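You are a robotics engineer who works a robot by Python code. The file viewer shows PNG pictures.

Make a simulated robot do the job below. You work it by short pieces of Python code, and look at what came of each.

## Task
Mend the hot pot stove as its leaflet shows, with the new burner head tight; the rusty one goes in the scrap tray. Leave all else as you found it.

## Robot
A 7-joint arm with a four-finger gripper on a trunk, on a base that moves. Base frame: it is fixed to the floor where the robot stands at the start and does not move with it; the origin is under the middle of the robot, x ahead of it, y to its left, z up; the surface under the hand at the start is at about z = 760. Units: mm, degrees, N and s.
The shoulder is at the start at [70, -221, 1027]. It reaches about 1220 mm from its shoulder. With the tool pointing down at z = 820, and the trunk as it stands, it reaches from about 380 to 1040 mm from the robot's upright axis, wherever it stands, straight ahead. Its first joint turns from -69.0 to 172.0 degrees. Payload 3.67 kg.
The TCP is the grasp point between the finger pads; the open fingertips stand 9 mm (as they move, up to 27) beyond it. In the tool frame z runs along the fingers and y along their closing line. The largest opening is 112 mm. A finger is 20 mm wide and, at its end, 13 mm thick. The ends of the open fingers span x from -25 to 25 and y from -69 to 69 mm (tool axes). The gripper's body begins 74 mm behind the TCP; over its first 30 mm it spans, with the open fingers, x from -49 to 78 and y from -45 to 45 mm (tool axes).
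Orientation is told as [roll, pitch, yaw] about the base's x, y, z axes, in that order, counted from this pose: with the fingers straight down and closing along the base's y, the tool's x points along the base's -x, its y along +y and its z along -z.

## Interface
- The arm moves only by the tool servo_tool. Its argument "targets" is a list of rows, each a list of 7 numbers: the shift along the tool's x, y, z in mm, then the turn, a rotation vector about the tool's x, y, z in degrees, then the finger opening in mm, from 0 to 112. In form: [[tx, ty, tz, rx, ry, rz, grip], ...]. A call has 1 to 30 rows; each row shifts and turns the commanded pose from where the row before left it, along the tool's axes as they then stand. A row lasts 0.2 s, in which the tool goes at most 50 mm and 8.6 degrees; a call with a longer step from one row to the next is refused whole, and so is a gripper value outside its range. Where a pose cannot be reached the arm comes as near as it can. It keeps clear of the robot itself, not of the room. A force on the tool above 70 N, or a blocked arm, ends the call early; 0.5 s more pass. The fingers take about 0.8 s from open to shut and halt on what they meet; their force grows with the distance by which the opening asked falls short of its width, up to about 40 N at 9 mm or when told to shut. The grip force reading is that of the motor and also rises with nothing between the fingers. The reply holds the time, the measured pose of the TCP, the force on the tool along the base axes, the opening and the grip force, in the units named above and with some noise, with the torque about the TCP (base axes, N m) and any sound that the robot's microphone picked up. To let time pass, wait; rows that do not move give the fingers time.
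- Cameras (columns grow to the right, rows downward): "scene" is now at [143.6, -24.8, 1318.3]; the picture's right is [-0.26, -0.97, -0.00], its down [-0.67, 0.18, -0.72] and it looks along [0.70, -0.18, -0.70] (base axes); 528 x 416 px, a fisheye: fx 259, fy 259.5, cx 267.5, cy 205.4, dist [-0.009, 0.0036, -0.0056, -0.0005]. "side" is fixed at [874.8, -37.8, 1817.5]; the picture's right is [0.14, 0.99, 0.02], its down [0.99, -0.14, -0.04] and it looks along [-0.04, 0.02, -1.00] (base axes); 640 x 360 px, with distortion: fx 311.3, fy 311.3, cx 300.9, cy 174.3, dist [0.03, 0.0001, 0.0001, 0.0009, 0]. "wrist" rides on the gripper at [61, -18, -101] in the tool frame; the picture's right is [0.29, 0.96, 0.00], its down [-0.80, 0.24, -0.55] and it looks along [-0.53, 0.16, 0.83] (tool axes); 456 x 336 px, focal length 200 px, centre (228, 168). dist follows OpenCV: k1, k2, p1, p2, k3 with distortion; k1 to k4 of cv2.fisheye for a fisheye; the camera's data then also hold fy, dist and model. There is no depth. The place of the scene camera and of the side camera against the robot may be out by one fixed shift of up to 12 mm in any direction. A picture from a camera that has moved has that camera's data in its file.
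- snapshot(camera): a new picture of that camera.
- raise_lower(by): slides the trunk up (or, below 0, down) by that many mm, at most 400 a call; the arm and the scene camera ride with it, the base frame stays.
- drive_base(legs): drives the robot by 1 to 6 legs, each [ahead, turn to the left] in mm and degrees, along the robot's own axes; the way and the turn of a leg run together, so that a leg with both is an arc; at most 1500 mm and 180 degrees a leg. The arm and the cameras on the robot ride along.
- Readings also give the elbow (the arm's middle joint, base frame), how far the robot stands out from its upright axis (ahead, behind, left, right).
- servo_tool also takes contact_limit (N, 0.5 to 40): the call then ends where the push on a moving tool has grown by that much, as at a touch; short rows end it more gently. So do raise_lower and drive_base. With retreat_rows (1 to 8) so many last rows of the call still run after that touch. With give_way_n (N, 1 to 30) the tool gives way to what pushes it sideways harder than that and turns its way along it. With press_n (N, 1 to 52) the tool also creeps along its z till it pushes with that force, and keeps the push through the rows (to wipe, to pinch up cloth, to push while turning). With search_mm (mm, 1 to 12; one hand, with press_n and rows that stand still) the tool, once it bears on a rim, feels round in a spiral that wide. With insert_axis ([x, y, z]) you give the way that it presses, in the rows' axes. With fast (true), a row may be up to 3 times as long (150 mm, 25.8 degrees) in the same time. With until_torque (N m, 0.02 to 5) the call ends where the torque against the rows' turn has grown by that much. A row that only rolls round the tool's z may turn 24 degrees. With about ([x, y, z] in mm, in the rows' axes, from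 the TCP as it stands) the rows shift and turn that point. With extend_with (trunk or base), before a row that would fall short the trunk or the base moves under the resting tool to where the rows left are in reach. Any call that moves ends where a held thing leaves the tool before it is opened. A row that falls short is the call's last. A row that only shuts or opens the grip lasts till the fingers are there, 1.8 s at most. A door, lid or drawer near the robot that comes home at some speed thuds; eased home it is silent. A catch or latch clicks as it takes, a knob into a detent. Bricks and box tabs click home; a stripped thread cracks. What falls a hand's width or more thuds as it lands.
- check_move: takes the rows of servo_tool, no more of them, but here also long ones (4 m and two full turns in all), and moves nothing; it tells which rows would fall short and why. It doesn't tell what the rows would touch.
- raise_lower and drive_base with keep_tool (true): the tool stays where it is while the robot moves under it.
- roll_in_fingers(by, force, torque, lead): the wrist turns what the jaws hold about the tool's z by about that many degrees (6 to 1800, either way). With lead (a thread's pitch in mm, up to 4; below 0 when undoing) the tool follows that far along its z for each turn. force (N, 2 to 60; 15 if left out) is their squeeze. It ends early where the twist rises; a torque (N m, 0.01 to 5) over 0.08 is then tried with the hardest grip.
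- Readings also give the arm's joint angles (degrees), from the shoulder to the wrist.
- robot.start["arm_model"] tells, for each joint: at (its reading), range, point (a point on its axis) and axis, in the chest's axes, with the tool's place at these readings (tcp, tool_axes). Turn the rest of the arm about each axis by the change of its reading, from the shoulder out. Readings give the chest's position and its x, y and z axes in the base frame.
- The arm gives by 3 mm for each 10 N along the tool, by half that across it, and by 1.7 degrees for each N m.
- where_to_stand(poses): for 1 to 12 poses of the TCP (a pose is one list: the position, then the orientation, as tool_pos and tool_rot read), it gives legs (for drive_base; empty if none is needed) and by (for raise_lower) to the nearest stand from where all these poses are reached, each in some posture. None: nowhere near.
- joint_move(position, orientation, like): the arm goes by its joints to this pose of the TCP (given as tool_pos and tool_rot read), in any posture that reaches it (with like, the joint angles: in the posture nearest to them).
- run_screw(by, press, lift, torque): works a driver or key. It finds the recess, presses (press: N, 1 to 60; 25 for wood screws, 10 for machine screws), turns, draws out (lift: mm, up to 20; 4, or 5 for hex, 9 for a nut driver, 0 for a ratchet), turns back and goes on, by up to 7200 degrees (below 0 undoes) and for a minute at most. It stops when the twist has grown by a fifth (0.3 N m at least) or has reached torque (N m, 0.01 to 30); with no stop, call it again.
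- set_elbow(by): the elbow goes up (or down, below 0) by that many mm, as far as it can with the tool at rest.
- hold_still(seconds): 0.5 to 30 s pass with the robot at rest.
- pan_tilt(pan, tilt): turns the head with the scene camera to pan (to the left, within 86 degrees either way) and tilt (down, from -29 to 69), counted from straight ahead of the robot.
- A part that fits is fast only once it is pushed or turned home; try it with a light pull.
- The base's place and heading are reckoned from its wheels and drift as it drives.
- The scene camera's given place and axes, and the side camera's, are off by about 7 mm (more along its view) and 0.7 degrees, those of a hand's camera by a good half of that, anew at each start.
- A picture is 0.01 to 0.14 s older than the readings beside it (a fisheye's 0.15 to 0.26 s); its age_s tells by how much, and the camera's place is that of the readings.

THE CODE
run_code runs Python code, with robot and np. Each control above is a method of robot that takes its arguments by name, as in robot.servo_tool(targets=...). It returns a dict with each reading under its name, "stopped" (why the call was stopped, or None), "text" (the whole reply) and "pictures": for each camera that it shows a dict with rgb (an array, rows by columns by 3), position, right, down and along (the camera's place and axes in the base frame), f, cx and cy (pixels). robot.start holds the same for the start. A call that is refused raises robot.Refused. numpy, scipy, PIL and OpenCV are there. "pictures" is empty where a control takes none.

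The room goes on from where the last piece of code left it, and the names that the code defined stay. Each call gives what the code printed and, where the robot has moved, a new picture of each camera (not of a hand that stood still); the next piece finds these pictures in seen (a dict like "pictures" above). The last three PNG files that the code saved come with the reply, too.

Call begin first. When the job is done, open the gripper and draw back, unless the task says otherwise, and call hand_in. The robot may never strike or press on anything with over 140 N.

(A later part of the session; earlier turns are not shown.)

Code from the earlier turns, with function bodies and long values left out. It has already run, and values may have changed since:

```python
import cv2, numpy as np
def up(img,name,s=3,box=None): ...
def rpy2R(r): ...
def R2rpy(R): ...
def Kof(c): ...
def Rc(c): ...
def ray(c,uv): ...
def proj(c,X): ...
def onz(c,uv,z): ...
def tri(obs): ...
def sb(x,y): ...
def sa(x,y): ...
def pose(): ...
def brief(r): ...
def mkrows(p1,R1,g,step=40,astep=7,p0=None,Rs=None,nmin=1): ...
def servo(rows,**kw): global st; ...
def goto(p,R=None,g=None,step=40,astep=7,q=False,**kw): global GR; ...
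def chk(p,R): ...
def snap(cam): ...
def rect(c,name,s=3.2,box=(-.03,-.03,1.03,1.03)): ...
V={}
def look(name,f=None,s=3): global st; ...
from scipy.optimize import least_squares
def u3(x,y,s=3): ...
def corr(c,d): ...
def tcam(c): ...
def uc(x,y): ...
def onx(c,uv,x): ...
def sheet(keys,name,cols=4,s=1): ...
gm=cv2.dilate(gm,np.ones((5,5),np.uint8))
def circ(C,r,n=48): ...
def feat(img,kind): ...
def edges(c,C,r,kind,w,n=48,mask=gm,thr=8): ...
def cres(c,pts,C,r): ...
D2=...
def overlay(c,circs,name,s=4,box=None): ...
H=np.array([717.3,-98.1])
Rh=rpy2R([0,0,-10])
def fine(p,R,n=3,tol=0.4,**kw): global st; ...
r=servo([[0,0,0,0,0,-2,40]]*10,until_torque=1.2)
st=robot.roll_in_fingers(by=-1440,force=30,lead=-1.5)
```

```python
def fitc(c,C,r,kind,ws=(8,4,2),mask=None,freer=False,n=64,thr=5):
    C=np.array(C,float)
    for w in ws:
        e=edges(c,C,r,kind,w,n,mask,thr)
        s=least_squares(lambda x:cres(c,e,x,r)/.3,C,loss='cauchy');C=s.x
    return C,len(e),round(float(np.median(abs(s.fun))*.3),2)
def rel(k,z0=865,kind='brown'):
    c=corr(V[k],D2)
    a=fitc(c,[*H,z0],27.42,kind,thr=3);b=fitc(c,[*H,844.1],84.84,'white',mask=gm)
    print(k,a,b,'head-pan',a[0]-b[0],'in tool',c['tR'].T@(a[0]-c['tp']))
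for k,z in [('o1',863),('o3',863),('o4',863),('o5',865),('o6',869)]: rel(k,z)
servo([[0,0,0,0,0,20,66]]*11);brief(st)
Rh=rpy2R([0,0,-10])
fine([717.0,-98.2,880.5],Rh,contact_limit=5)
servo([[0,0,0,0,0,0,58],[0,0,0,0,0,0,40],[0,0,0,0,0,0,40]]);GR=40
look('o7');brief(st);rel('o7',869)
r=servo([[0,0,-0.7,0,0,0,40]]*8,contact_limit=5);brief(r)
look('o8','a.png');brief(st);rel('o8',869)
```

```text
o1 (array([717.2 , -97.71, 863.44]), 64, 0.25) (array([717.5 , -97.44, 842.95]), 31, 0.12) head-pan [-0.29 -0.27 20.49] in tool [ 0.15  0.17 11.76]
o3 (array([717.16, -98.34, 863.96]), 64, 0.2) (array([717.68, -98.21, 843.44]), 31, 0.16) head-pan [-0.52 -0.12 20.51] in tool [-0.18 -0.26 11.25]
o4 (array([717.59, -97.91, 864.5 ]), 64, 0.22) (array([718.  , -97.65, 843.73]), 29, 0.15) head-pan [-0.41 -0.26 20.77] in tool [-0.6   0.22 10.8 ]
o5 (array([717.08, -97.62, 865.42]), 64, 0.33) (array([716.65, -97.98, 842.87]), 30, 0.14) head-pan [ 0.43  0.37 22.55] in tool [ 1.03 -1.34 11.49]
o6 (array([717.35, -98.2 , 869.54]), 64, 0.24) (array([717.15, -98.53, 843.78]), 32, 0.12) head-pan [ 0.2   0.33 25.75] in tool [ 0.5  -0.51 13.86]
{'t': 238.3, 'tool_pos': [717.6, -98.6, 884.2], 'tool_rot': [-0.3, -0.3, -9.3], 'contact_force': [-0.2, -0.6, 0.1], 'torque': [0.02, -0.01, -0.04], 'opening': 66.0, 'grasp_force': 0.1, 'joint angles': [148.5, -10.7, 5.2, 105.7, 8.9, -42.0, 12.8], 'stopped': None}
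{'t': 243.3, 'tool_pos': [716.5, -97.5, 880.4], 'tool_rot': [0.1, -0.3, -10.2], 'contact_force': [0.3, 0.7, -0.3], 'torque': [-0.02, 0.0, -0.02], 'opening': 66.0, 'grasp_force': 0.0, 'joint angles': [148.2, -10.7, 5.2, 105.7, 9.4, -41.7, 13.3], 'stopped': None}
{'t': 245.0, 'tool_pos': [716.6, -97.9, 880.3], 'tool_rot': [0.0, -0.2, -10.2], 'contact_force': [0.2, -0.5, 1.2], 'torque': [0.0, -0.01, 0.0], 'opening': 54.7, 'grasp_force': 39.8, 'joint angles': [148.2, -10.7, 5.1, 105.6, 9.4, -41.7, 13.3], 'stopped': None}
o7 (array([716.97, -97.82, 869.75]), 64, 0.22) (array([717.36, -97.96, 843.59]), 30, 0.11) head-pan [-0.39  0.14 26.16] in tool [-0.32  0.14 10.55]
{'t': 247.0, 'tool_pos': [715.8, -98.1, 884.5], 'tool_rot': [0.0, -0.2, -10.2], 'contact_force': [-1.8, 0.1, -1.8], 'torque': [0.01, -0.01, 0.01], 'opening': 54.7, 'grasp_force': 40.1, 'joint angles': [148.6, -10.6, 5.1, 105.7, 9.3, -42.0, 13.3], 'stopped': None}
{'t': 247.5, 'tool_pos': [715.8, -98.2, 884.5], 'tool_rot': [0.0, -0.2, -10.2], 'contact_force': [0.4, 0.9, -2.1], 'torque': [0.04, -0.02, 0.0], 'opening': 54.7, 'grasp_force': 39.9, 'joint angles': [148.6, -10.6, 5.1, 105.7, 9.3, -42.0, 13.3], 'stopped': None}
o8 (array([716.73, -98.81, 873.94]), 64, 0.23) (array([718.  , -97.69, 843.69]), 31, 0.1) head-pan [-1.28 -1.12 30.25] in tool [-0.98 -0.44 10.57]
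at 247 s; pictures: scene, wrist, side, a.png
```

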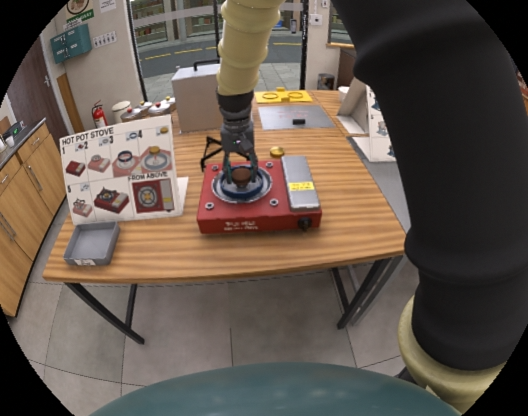

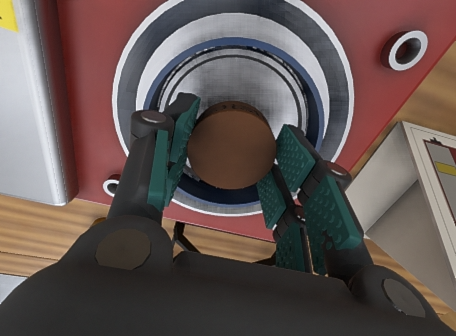

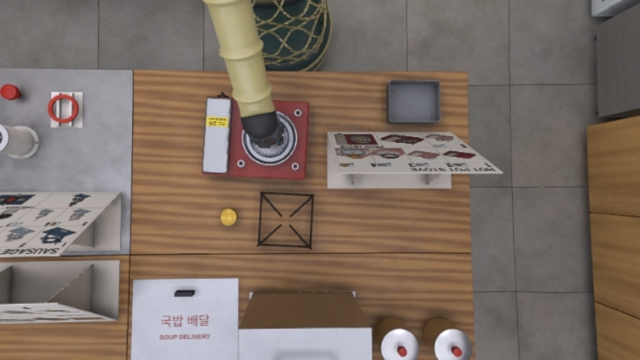

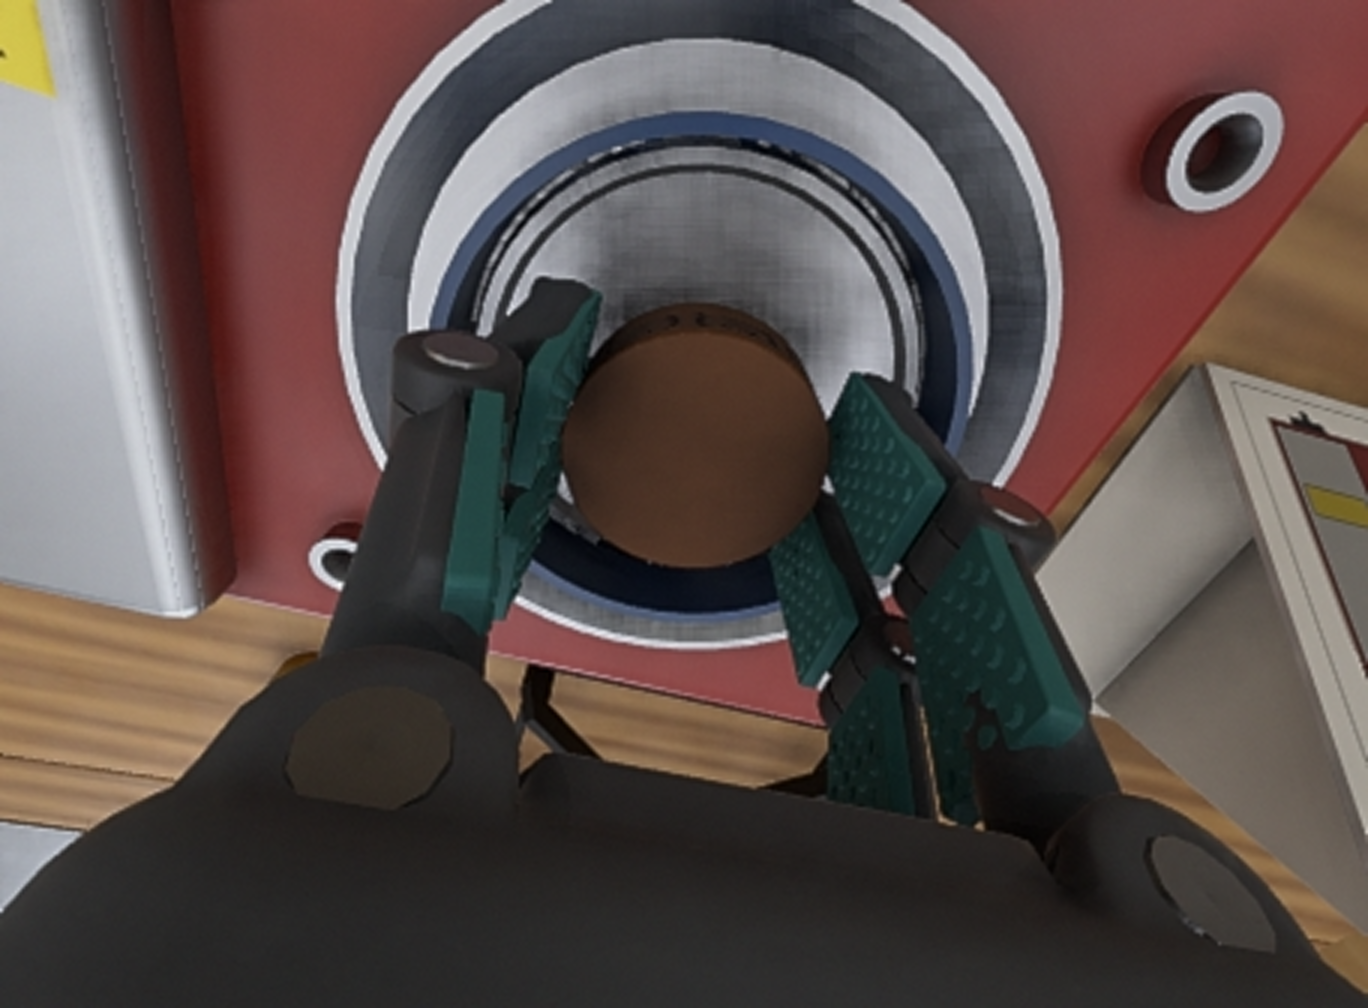

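```python
r=servo([[0,0,-1.5,0,0,0,40]]*10,contact_limit=6);brief(r)
if not r['stopped']:
    goto([716,-98,950],Rh,step=15)
    look('o9','a.png')
    goto([640,-40,950],Rh,step=25)
    chk([648,385,930],Rh);
    print(robot.where_to_stand(poses=[[648,385,800,0,0,-10]]))
```

```text
{'t': 249.8, 'tool_pos': [717.3, -98.5, 899.3], 'tool_rot': [0.0, -0.2, -10.2], 'contact_force': [-0.2, 0.5, -1.8], 'torque': [0.0, -0.01, -0.02], 'opening': 54.7, 'grasp_force': 39.6, 'joint angles': [149.7, -10.5, 5.2, 105.4, 9.2, -43.5, 13.4], 'stopped': None}
{'t': 251.1, 'tool_pos': [715.4, -99.5, 950.2], 'tool_rot': [0.3, 0.2, -10.2], 'contact_force': [0.0, 0.5, -1.7], 'torque': [0.02, -0.01, -0.01], 'opening': 54.7, 'grasp_force': 40.5, 'joint angles': [153.3, -10.0, 5.3, 104.0, 8.8, -48.9, 13.6], 'stopped': None}
{'t': 252.9, 'tool_pos': [636.6, -37.6, 950.1], 'tool_rot': [0.1, 0.0, -9.8], 'contact_force': [1.9, 0.0, -1.2], 'torque': [-0.01, 0.01, -0.02], 'opening': 54.7, 'grasp_force': 39.7, 'joint angles': [159.5, -10.6, 13.8, 112.9, 6.9, -44.8, 21.6], 'stopped': None}
every row is in reach
{'stopped': None, 'text': 'legs: [[0.0, 15.0]]\nby: 0.0', 'legs': [[0.0, 15.0]], 'by': 0.0, 'pictures': {}}
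at 253 s; pictures: scene, wrist, side, a.png
```

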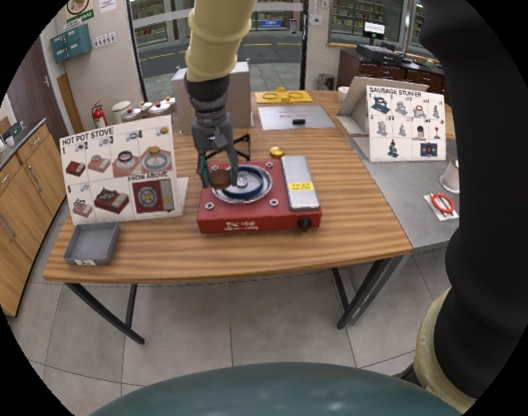

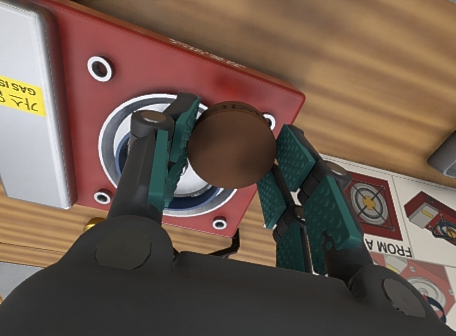

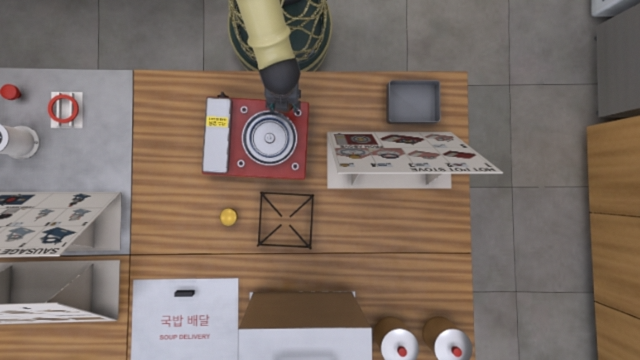

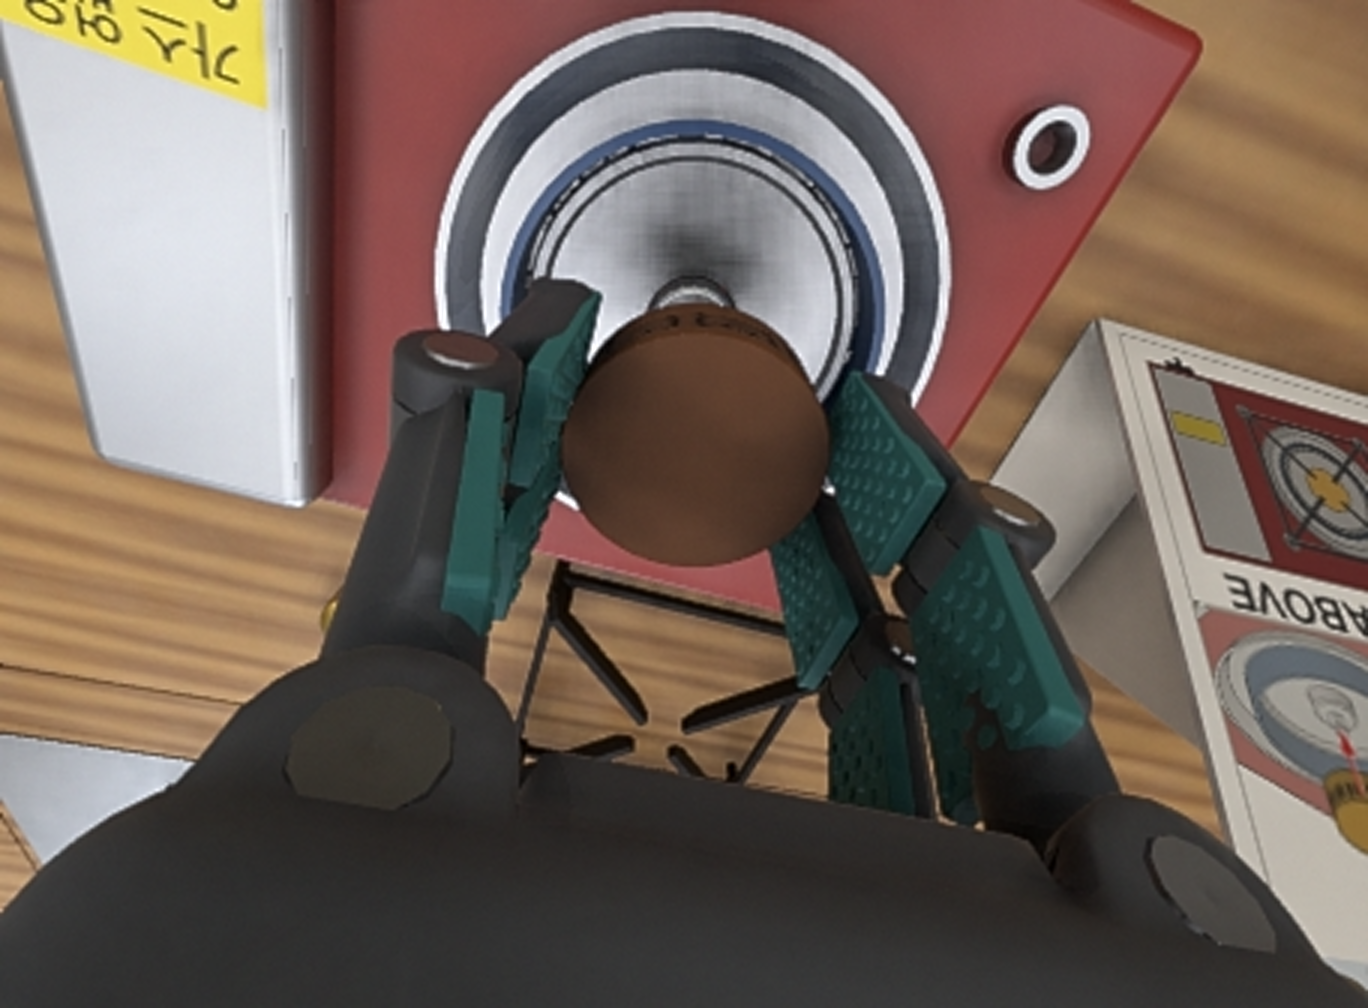

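```python
rows=mkrows([645,385,930],Rh,40,50,8)+mkrows([645,385,790],Rh,40,50,8,p0=np.array([645,385,930.]),Rs=Rh)
print(robot.check_move(targets=rows)['text'])
goto([635,200,945],Rh,step=25)
goto([640,380,930],Rh,step=25)
look('t1','a.png');print(st['elbow'])
```

```text
every row is in reach
{'t': 255.4, 'tool_pos': [640.4, 199.8, 944.3], 'tool_rot': [-0.3, 0.1, -9.8], 'contact_force': [-0.1, 0.2, -2.1], 'torque': [0.02, 0.02, 0.03], 'opening': 54.7, 'grasp_force': 39.5, 'joint angles': [147.9, -12.5, 38.2, 96.0, -13.7, -52.4, 57.0], 'stopped': None}
{'t': 257.6, 'tool_pos': [640.0, 380.0, 930.2], 'tool_rot': [-0.1, 0.0, -10.2], 'contact_force': [0.3, 0.7, -2.2], 'torque': [0.0, 0.01, 0.01], 'opening': 54.7, 'grasp_force': 40.5, 'joint angles': [130.5, -18.4, 56.5, 74.8, -34.9, -66.0, 78.2], 'stopped': None}
[450.7, -26.6, 1317.9]
at 258 s; pictures: scene, wrist, side, a.png
```

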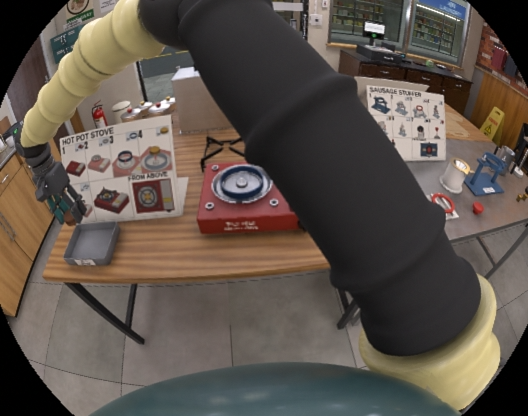

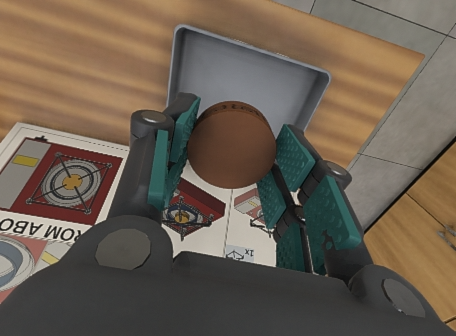

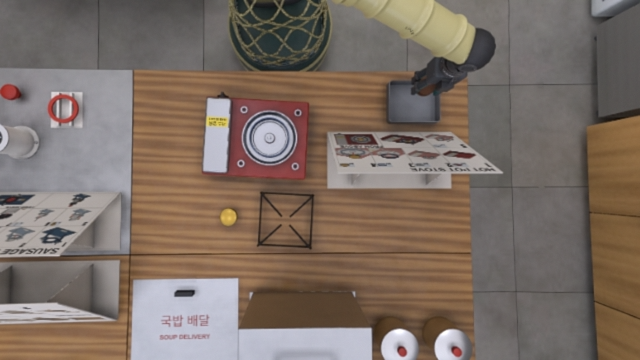

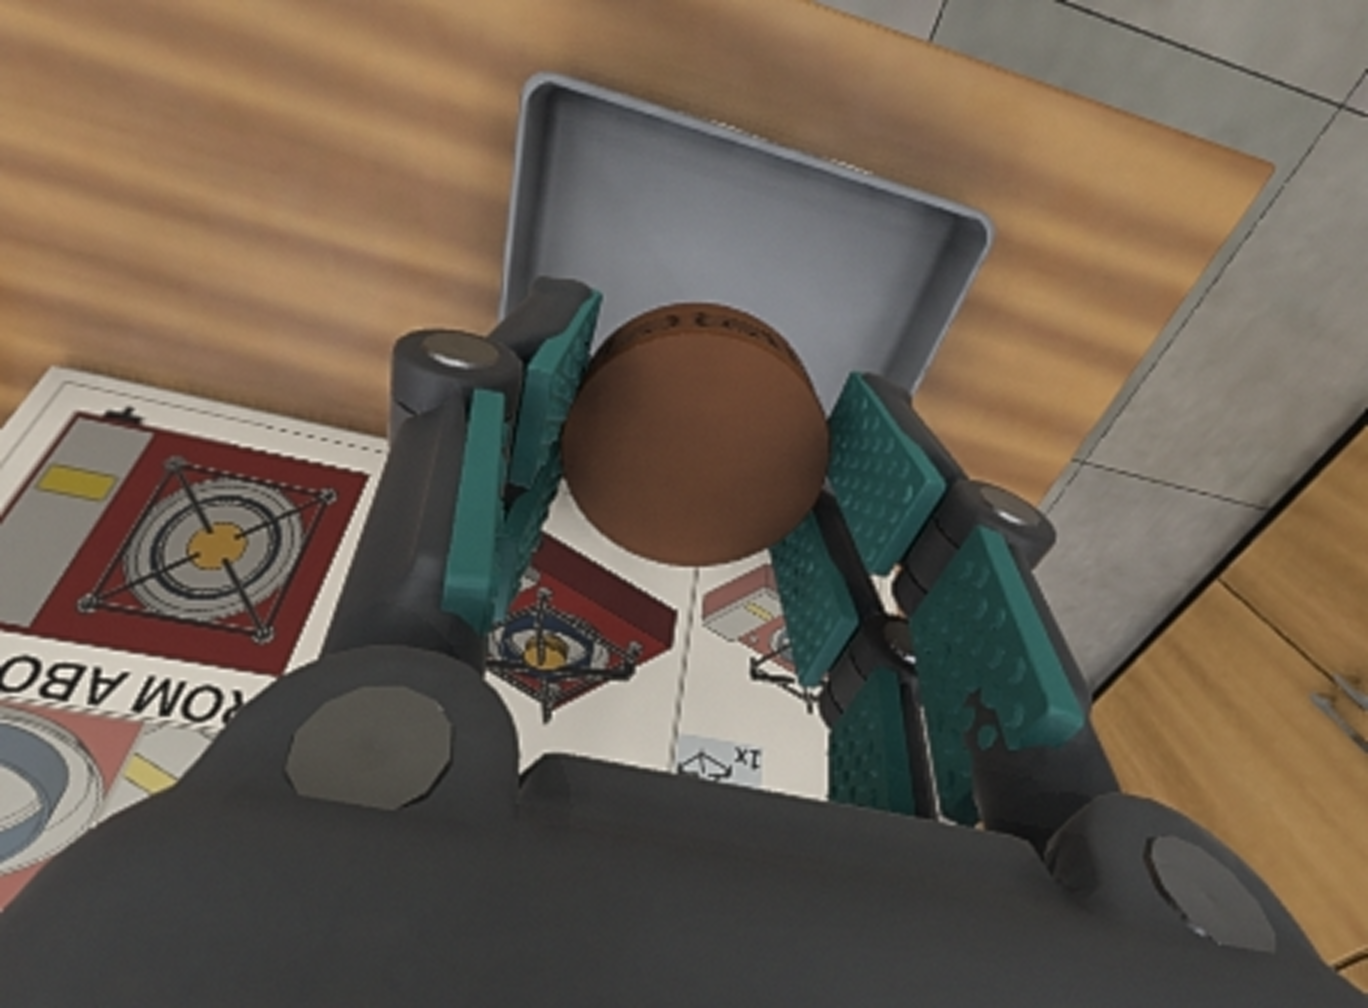

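```python
c=corr(V['t1'],D2)
a=onz(c,u3(528,66),797);b=onz(c,u3(1000,217),797);print(a,b,np.linalg.norm(a-b))
goto([560,330,880],rpy2R([0,-15,-10]),step=20)
look('t2','a.png')
c2=corr(V['t2'],D2);print(proj(c2,[a,b])*3+1)
```

```text
[574.36 322.11 797.  ] [597.17 482.66 797.  ] 162.1629407971918
{'t': 259.8, 'tool_pos': [558.2, 332.5, 878.7], 'tool_rot': [0.1, -15.2, -10.2], 'contact_force': [-0.8, -0.5, -1.6], 'torque': [-0.01, 0.0, -0.01], 'opening': 54.7, 'grasp_force': 39.7, 'joint angles': [135.9, -15.6, 59.9, 97.8, -58.0, -54.9, 103.7], 'stopped': None}
[[ 679.32  325.11]
 [1148.01  453.64]]
at 260 s; pictures: scene, wrist, side, a.png
```

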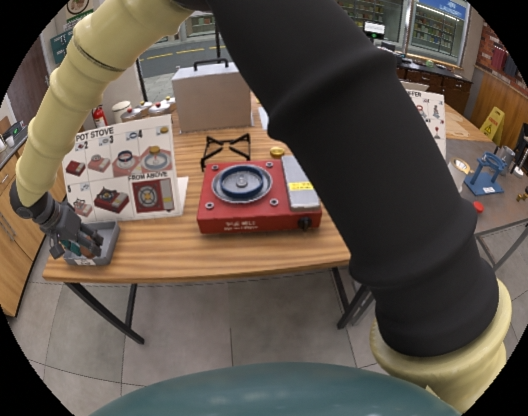

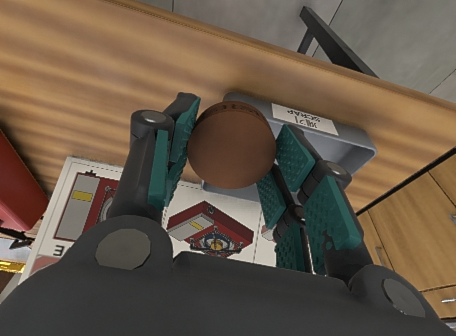

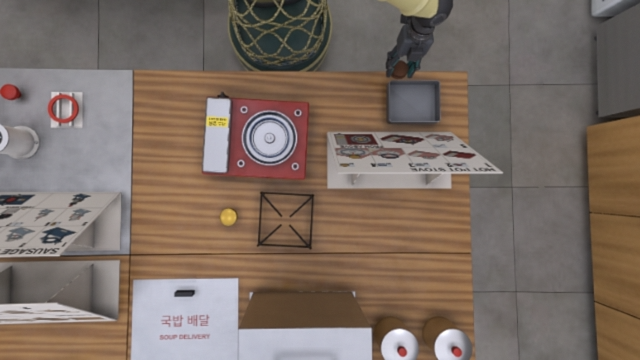

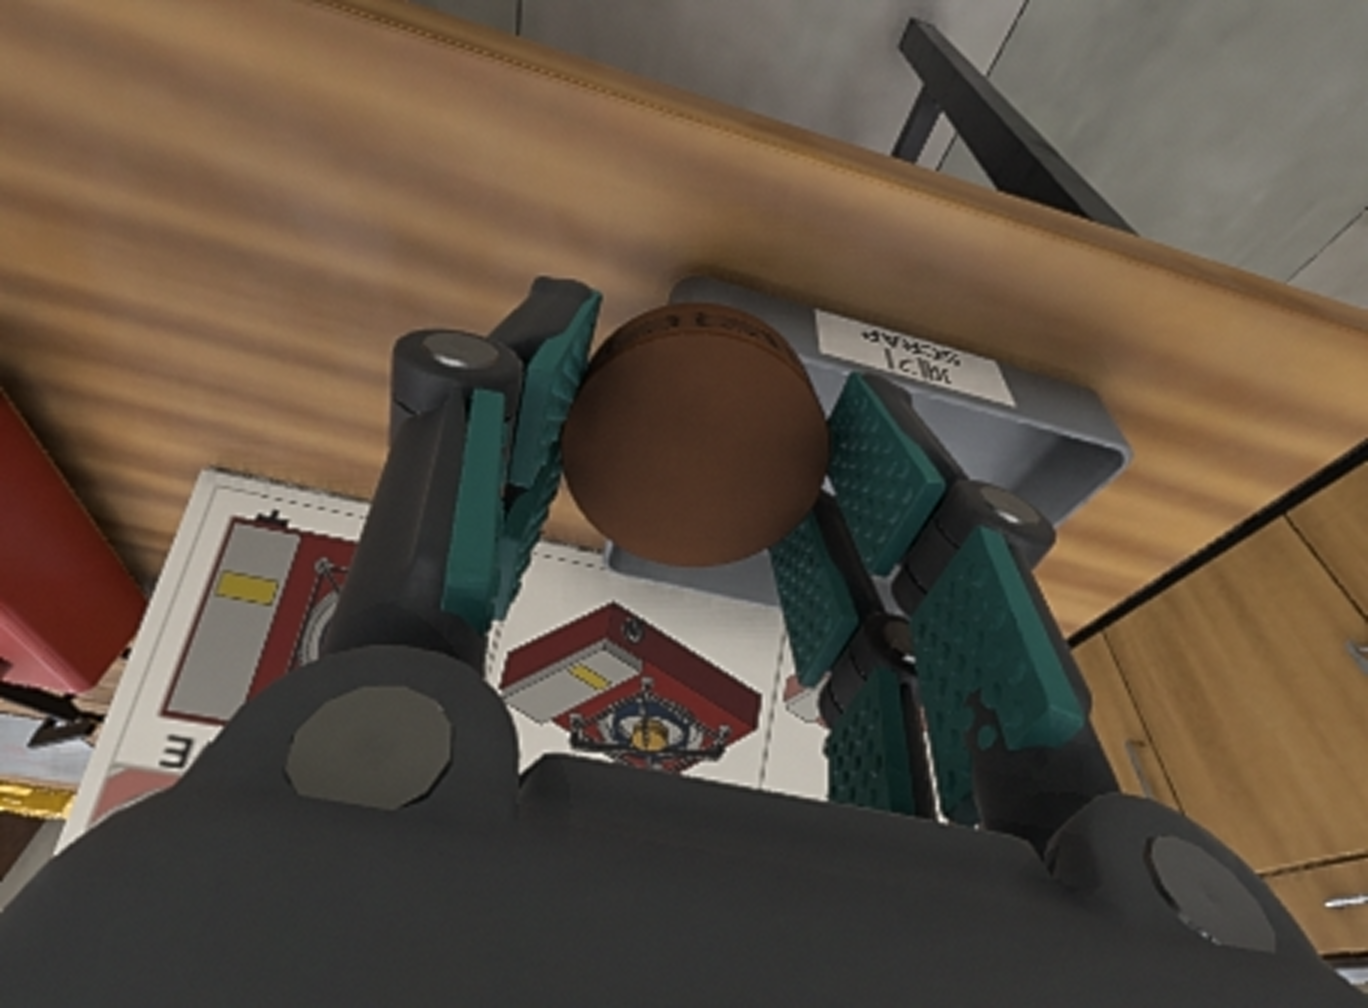

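```python
Rt=rpy2R([0,0,-8])
goto([648,392,880],Rt,step=20)
goto([648,392,812],Rt,step=6,contact_limit=6)
r=servo([[0,0,1.5,0,0,0,40]]*20,contact_limit=4);brief(r)
look('t3','a.png');brief(st)
```

```text
{'t': 261.9, 'tool_pos': [647.7, 389.3, 879.5], 'tool_rot': [0.0, 0.0, -8.1], 'contact_force': [-0.5, -0.3, -0.9], 'torque': [-0.02, -0.01, -0.03], 'opening': 54.7, 'grasp_force': 39.9, 'joint angles': [120.0, -16.6, 62.5, 73.7, -49.1, -68.2, 82.9], 'stopped': None}
{'t': 265.0, 'tool_pos': [648.6, 390.9, 813.7], 'tool_rot': [0.0, -0.1, -8.1], 'contact_force': [-0.2, -0.1, -1.1], 'torque': [0.02, -0.01, -0.01], 'opening': 54.7, 'grasp_force': 39.7, 'joint angles': [116.6, -18.3, 58.9, 74.3, -50.8, -63.5, 83.8], 'stopped': None}
{'t': 268.7, 'tool_pos': [647.9, 392.0, 793.1], 'tool_rot': [0.0, -0.1, -8.1], 'contact_force': [0.7, 1.2, -0.1], 'torque': [-0.01, -0.02, 0.0], 'opening': 54.7, 'grasp_force': 40.1, 'joint angles': [115.4, -18.8, 58.2, 74.0, -51.6, -62.7, 84.1], 'stopped': "stopped in row 16: the force on the tool changed by as much as was asked; the commanded pose now lies on the row's line, as far along as the tool got"}
{'t': 269.2, 'tool_pos': [648.0, 392.0, 793.1], 'tool_rot': [0.0, -0.1, -8.1], 'contact_force': [-0.3, -0.7, -1.2], 'torque': [0.01, -0.01, -0.01], 'opening': 54.7, 'grasp_force': 39.4, 'joint angles': [115.4, -18.8, 58.2, 74.0, -51.6, -62.7, 84.1], 'stopped': None}
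at 269 s; pictures: scene, wrist, side, a.png
```

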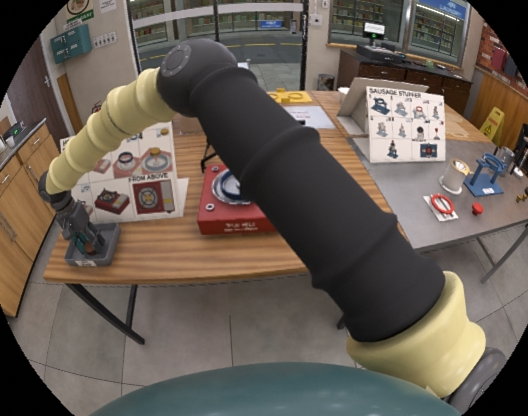

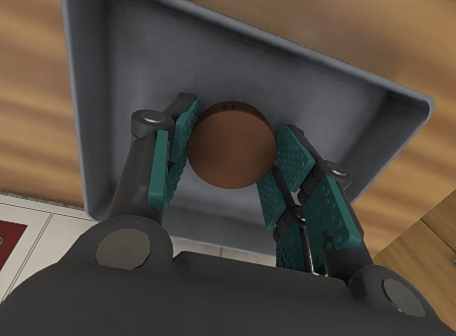

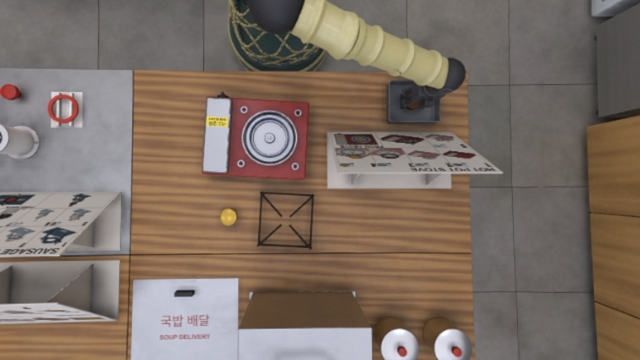

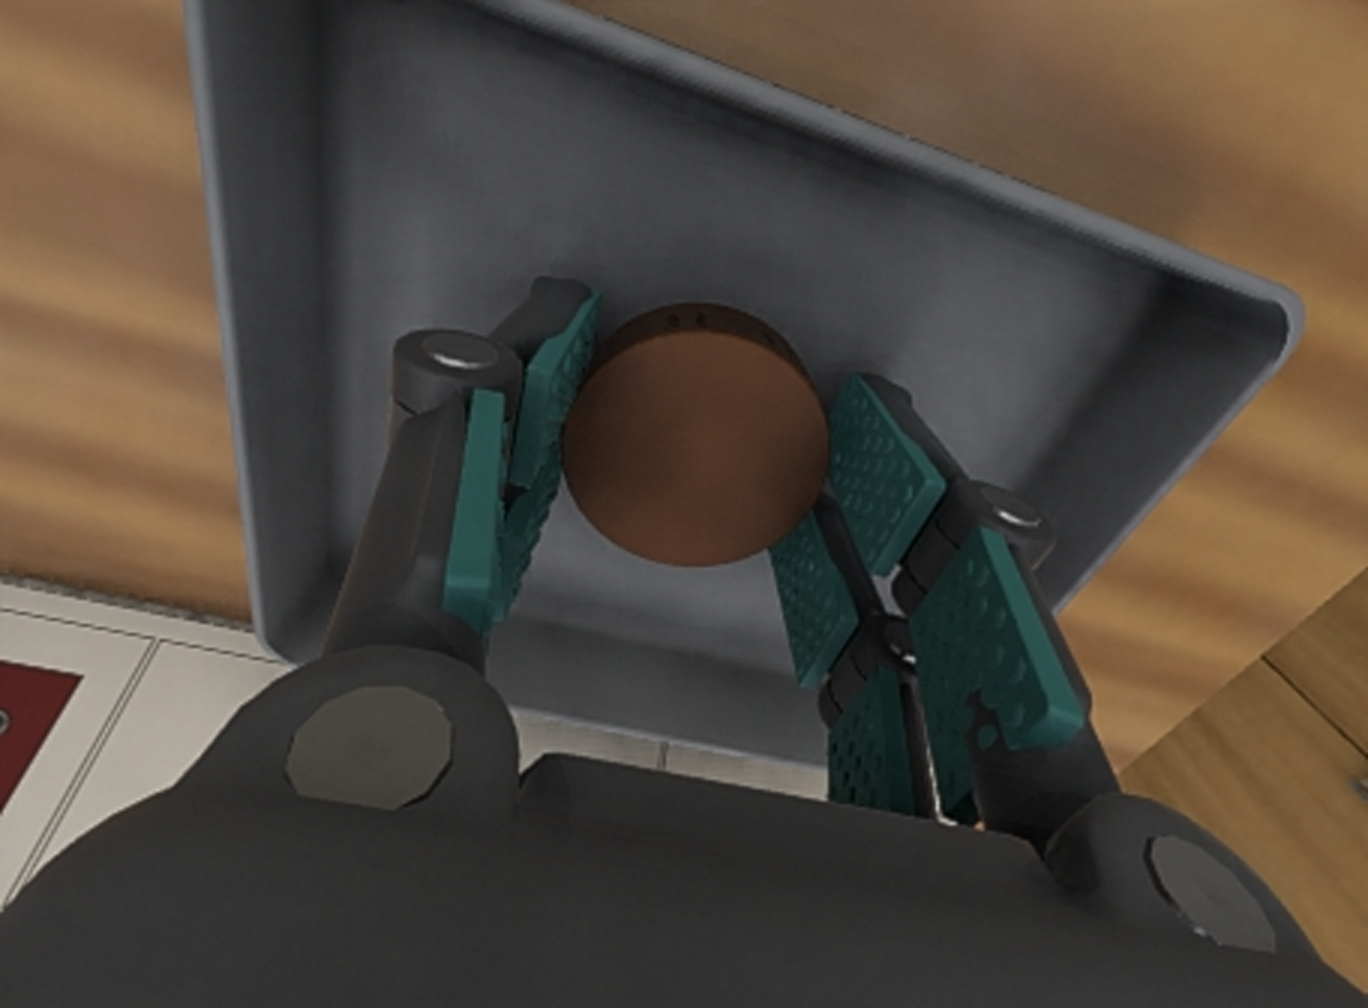

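```python
servo([[0,0,0.5,0,0,0,40],[0,0,0,0,0,0,60],[0,0,0,0,0,0,68]]);GR=68
goto([645,392,900],Rt,step=15)
look('t4','a.png')
goto([635,200,960],Rh,step=35,g=112)
goto([640,-40,960],Rh,step=35)
goto([715,-98,900],Rh,step=25)
look('u1');
goto([680,-92,890],rpy2R([0,-28,-10]),step=25)
look('u2')
up(V['u1'],'b.png',7,(150,40,310,180));up(V['u2'],'c.png',7,(150,60,310,200))
```

```text
{'t': 272.6, 'tool_pos': [645.5, 391.8, 897.5], 'tool_rot': [0.2, 0.0, -7.6], 'contact_force': [-0.7, -0.8, 0.0], 'torque': [-0.03, 0.04, 0.01], 'opening': 68.0, 'grasp_force': 0.0, 'joint angles': [121.4, -16.6, 63.2, 73.5, -48.1, -69.2, 82.1], 'stopped': None}
{'t': 274.8, 'tool_pos': [631.6, 200.7, 962.6], 'tool_rot': [-0.2, -0.1, -9.8], 'contact_force': [0.6, 1.1, 0.8], 'torque': [-0.01, 0.0, -0.01], 'opening': 112.1, 'grasp_force': 0.0, 'joint angles': [130.4, 3.8, 62.0, 96.7, -49.0, -67.1, 83.5], 'stopped': None}
{'t': 276.7, 'tool_pos': [641.2, -42.6, 961.2], 'tool_rot': [0.0, -0.1, -10.2], 'contact_force': [0.7, -0.4, 0.1], 'torque': [-0.05, 0.01, 0.01], 'opening': 112.1, 'grasp_force': 0.0, 'joint angles': [135.3, 27.7, 53.3, 112.4, -55.6, -67.5, 74.8], 'stopped': None}
{'t': 278.2, 'tool_pos': [712.0, -97.0, 898.9], 'tool_rot': [-0.2, 0.3, -10.3], 'contact_force': [-0.9, 0.4, -0.3], 'torque': [0.01, -0.03, -0.02], 'opening': 112.1, 'grasp_force': 0.1, 'joint angles': [129.0, 29.7, 49.1, 105.7, -60.1, -66.0, 67.4], 'stopped': None}
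{'t': 280.3, 'tool_pos': [681.3, -93.4, 889.8], 'tool_rot': [0.3, -28.0, -10.2], 'contact_force': [0.1, -0.4, 0.1], 'torque': [-0.02, 0.03, -0.02], 'opening': 112.1, 'grasp_force': 0.2, 'joint angles': [139.0, 25.4, 40.4, 124.5, -95.5, -51.0, 101.5], 'stopped': None}
at 281 s; pictures: scene, wrist, side, a.png, b.png, c.png
```

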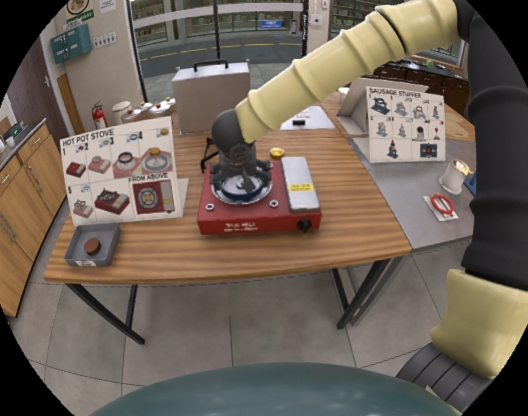

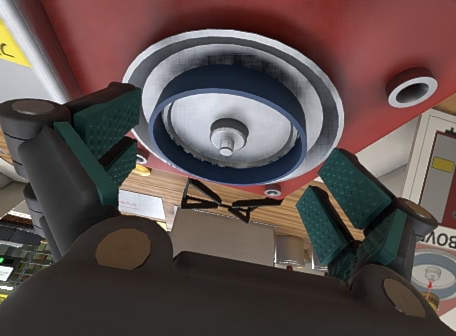

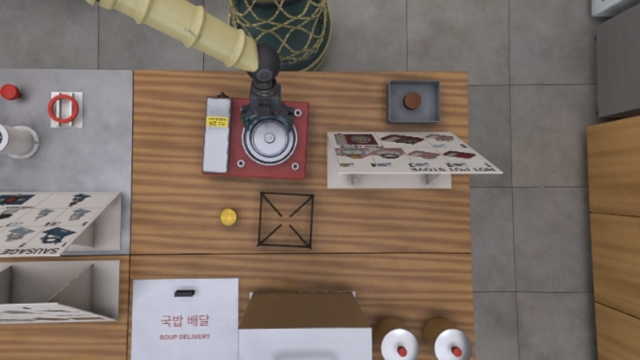

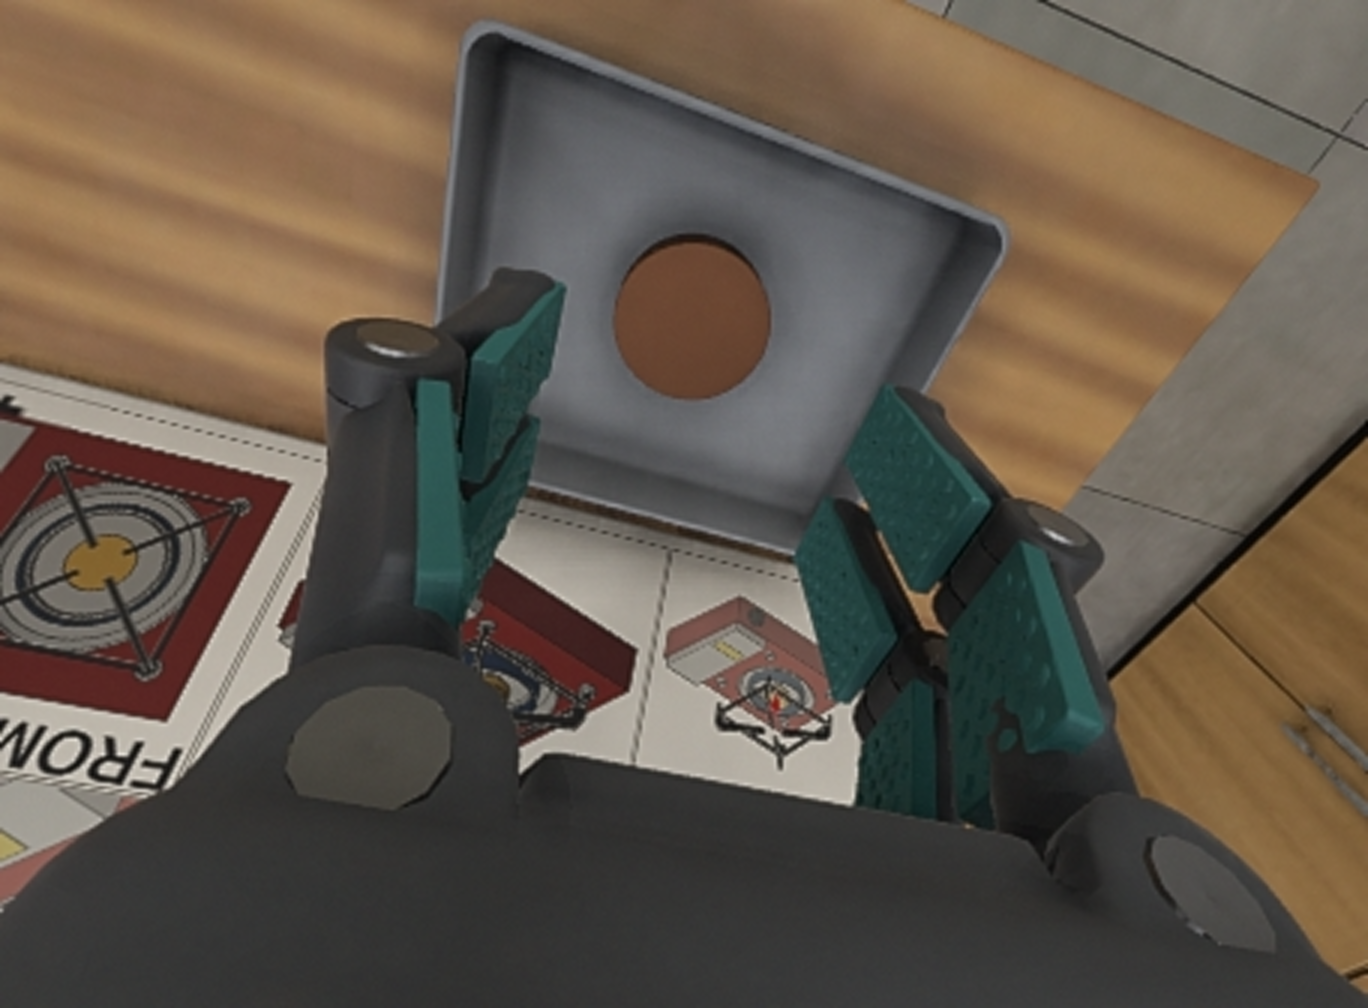

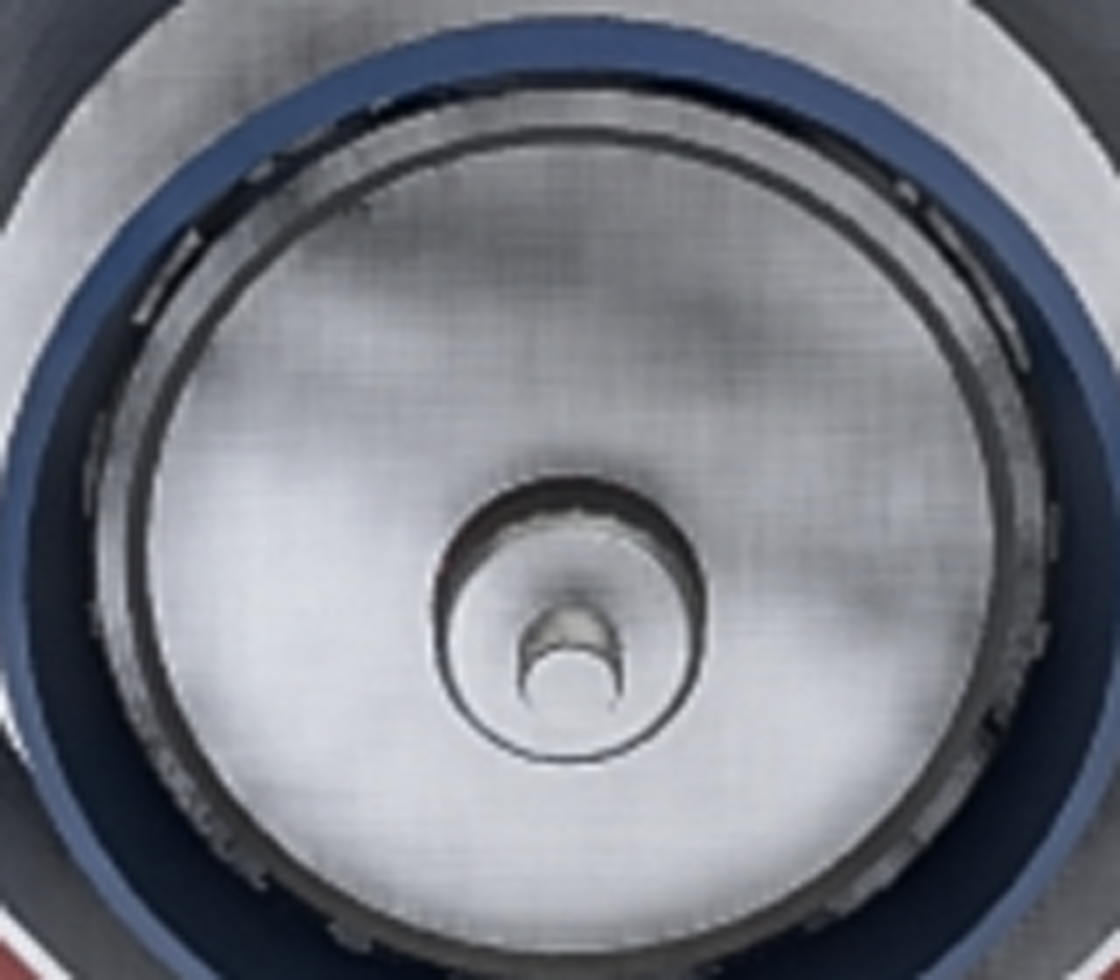

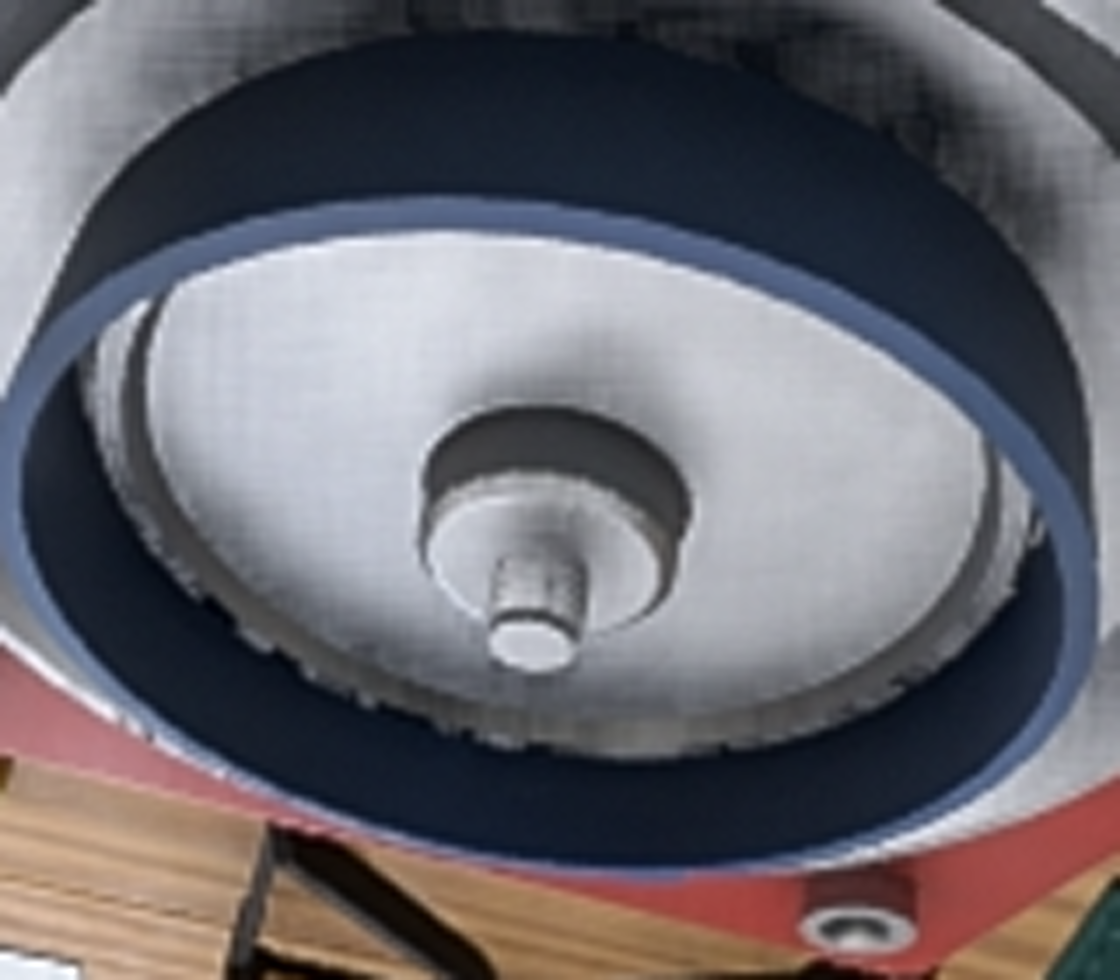

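```python
c1=corr(V['u1'],D2);c2=corr(V['u2'],D2)
print('stud top',tri([(c1,(150+570.5/7-.5,40+688.5/7-.5)),(c2,(150+533.5/7-.5,60+645.5/7-.5))]))
goto([700,-98,950],Rh,step=25,q=True)
goto([940,-271,950],Rh,step=35)
goto([940,-271,860],Rh,step=25)
look('n1','a.png')
goto([940,-271,860],[0,0,-80],step=25);look('n2','b.png')
goto([940,-271,860],Rh,step=25)
```

```text
stud top (array([716.03, -98.14, 856.63]), [0.3, 0.3])
{'t': 284.5, 'tool_pos': [942.1, -272.0, 950.9], 'tool_rot': [0.1, 0.2, -9.8], 'contact_force': [0.0, -0.6, -1.0], 'torque': [-0.01, -0.03, -0.03], 'opening': 112.1, 'grasp_force': 0.0, 'joint angles': [119.1, 27.6, 49.1, 64.1, -54.9, -80.1, 33.8], 'stopped': None}
{'t': 286.0, 'tool_pos': [939.7, -273.1, 860.3], 'tool_rot': [0.0, -0.2, -10.3], 'contact_force': [-0.2, 0.6, 0.4], 'torque': [0.03, 0.04, -0.02], 'opening': 112.1, 'grasp_force': 0.1, 'joint angles': [114.8, 28.6, 47.6, 67.6, -57.5, -73.0, 36.1], 'stopped': None}
{'t': 288.9, 'tool_pos': [940.2, -268.8, 858.1], 'tool_rot': [-0.1, -0.1, -79.9], 'contact_force': [-0.3, -0.1, 0.7], 'torque': [-0.01, -0.02, 0.01], 'opening': 112.1, 'grasp_force': 0.1, 'joint angles': [118.6, 24.4, 37.5, 67.3, -48.0, -68.8, 102.2], 'stopped': None}
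{'t': 291.7, 'tool_pos': [941.4, -272.4, 860.5], 'tool_rot': [0.1, 0.1, -9.9], 'contact_force': [-0.3, 0.5, 0.1], 'torque': [0.02, -0.03, 0.01], 'opening': 112.1, 'grasp_force': 0.2, 'joint angles': [114.6, 28.5, 48.0, 67.2, -57.4, -73.6, 35.6], 'stopped': None}
at 292 s; pictures: scene, wrist, side, a.png, b.png
```

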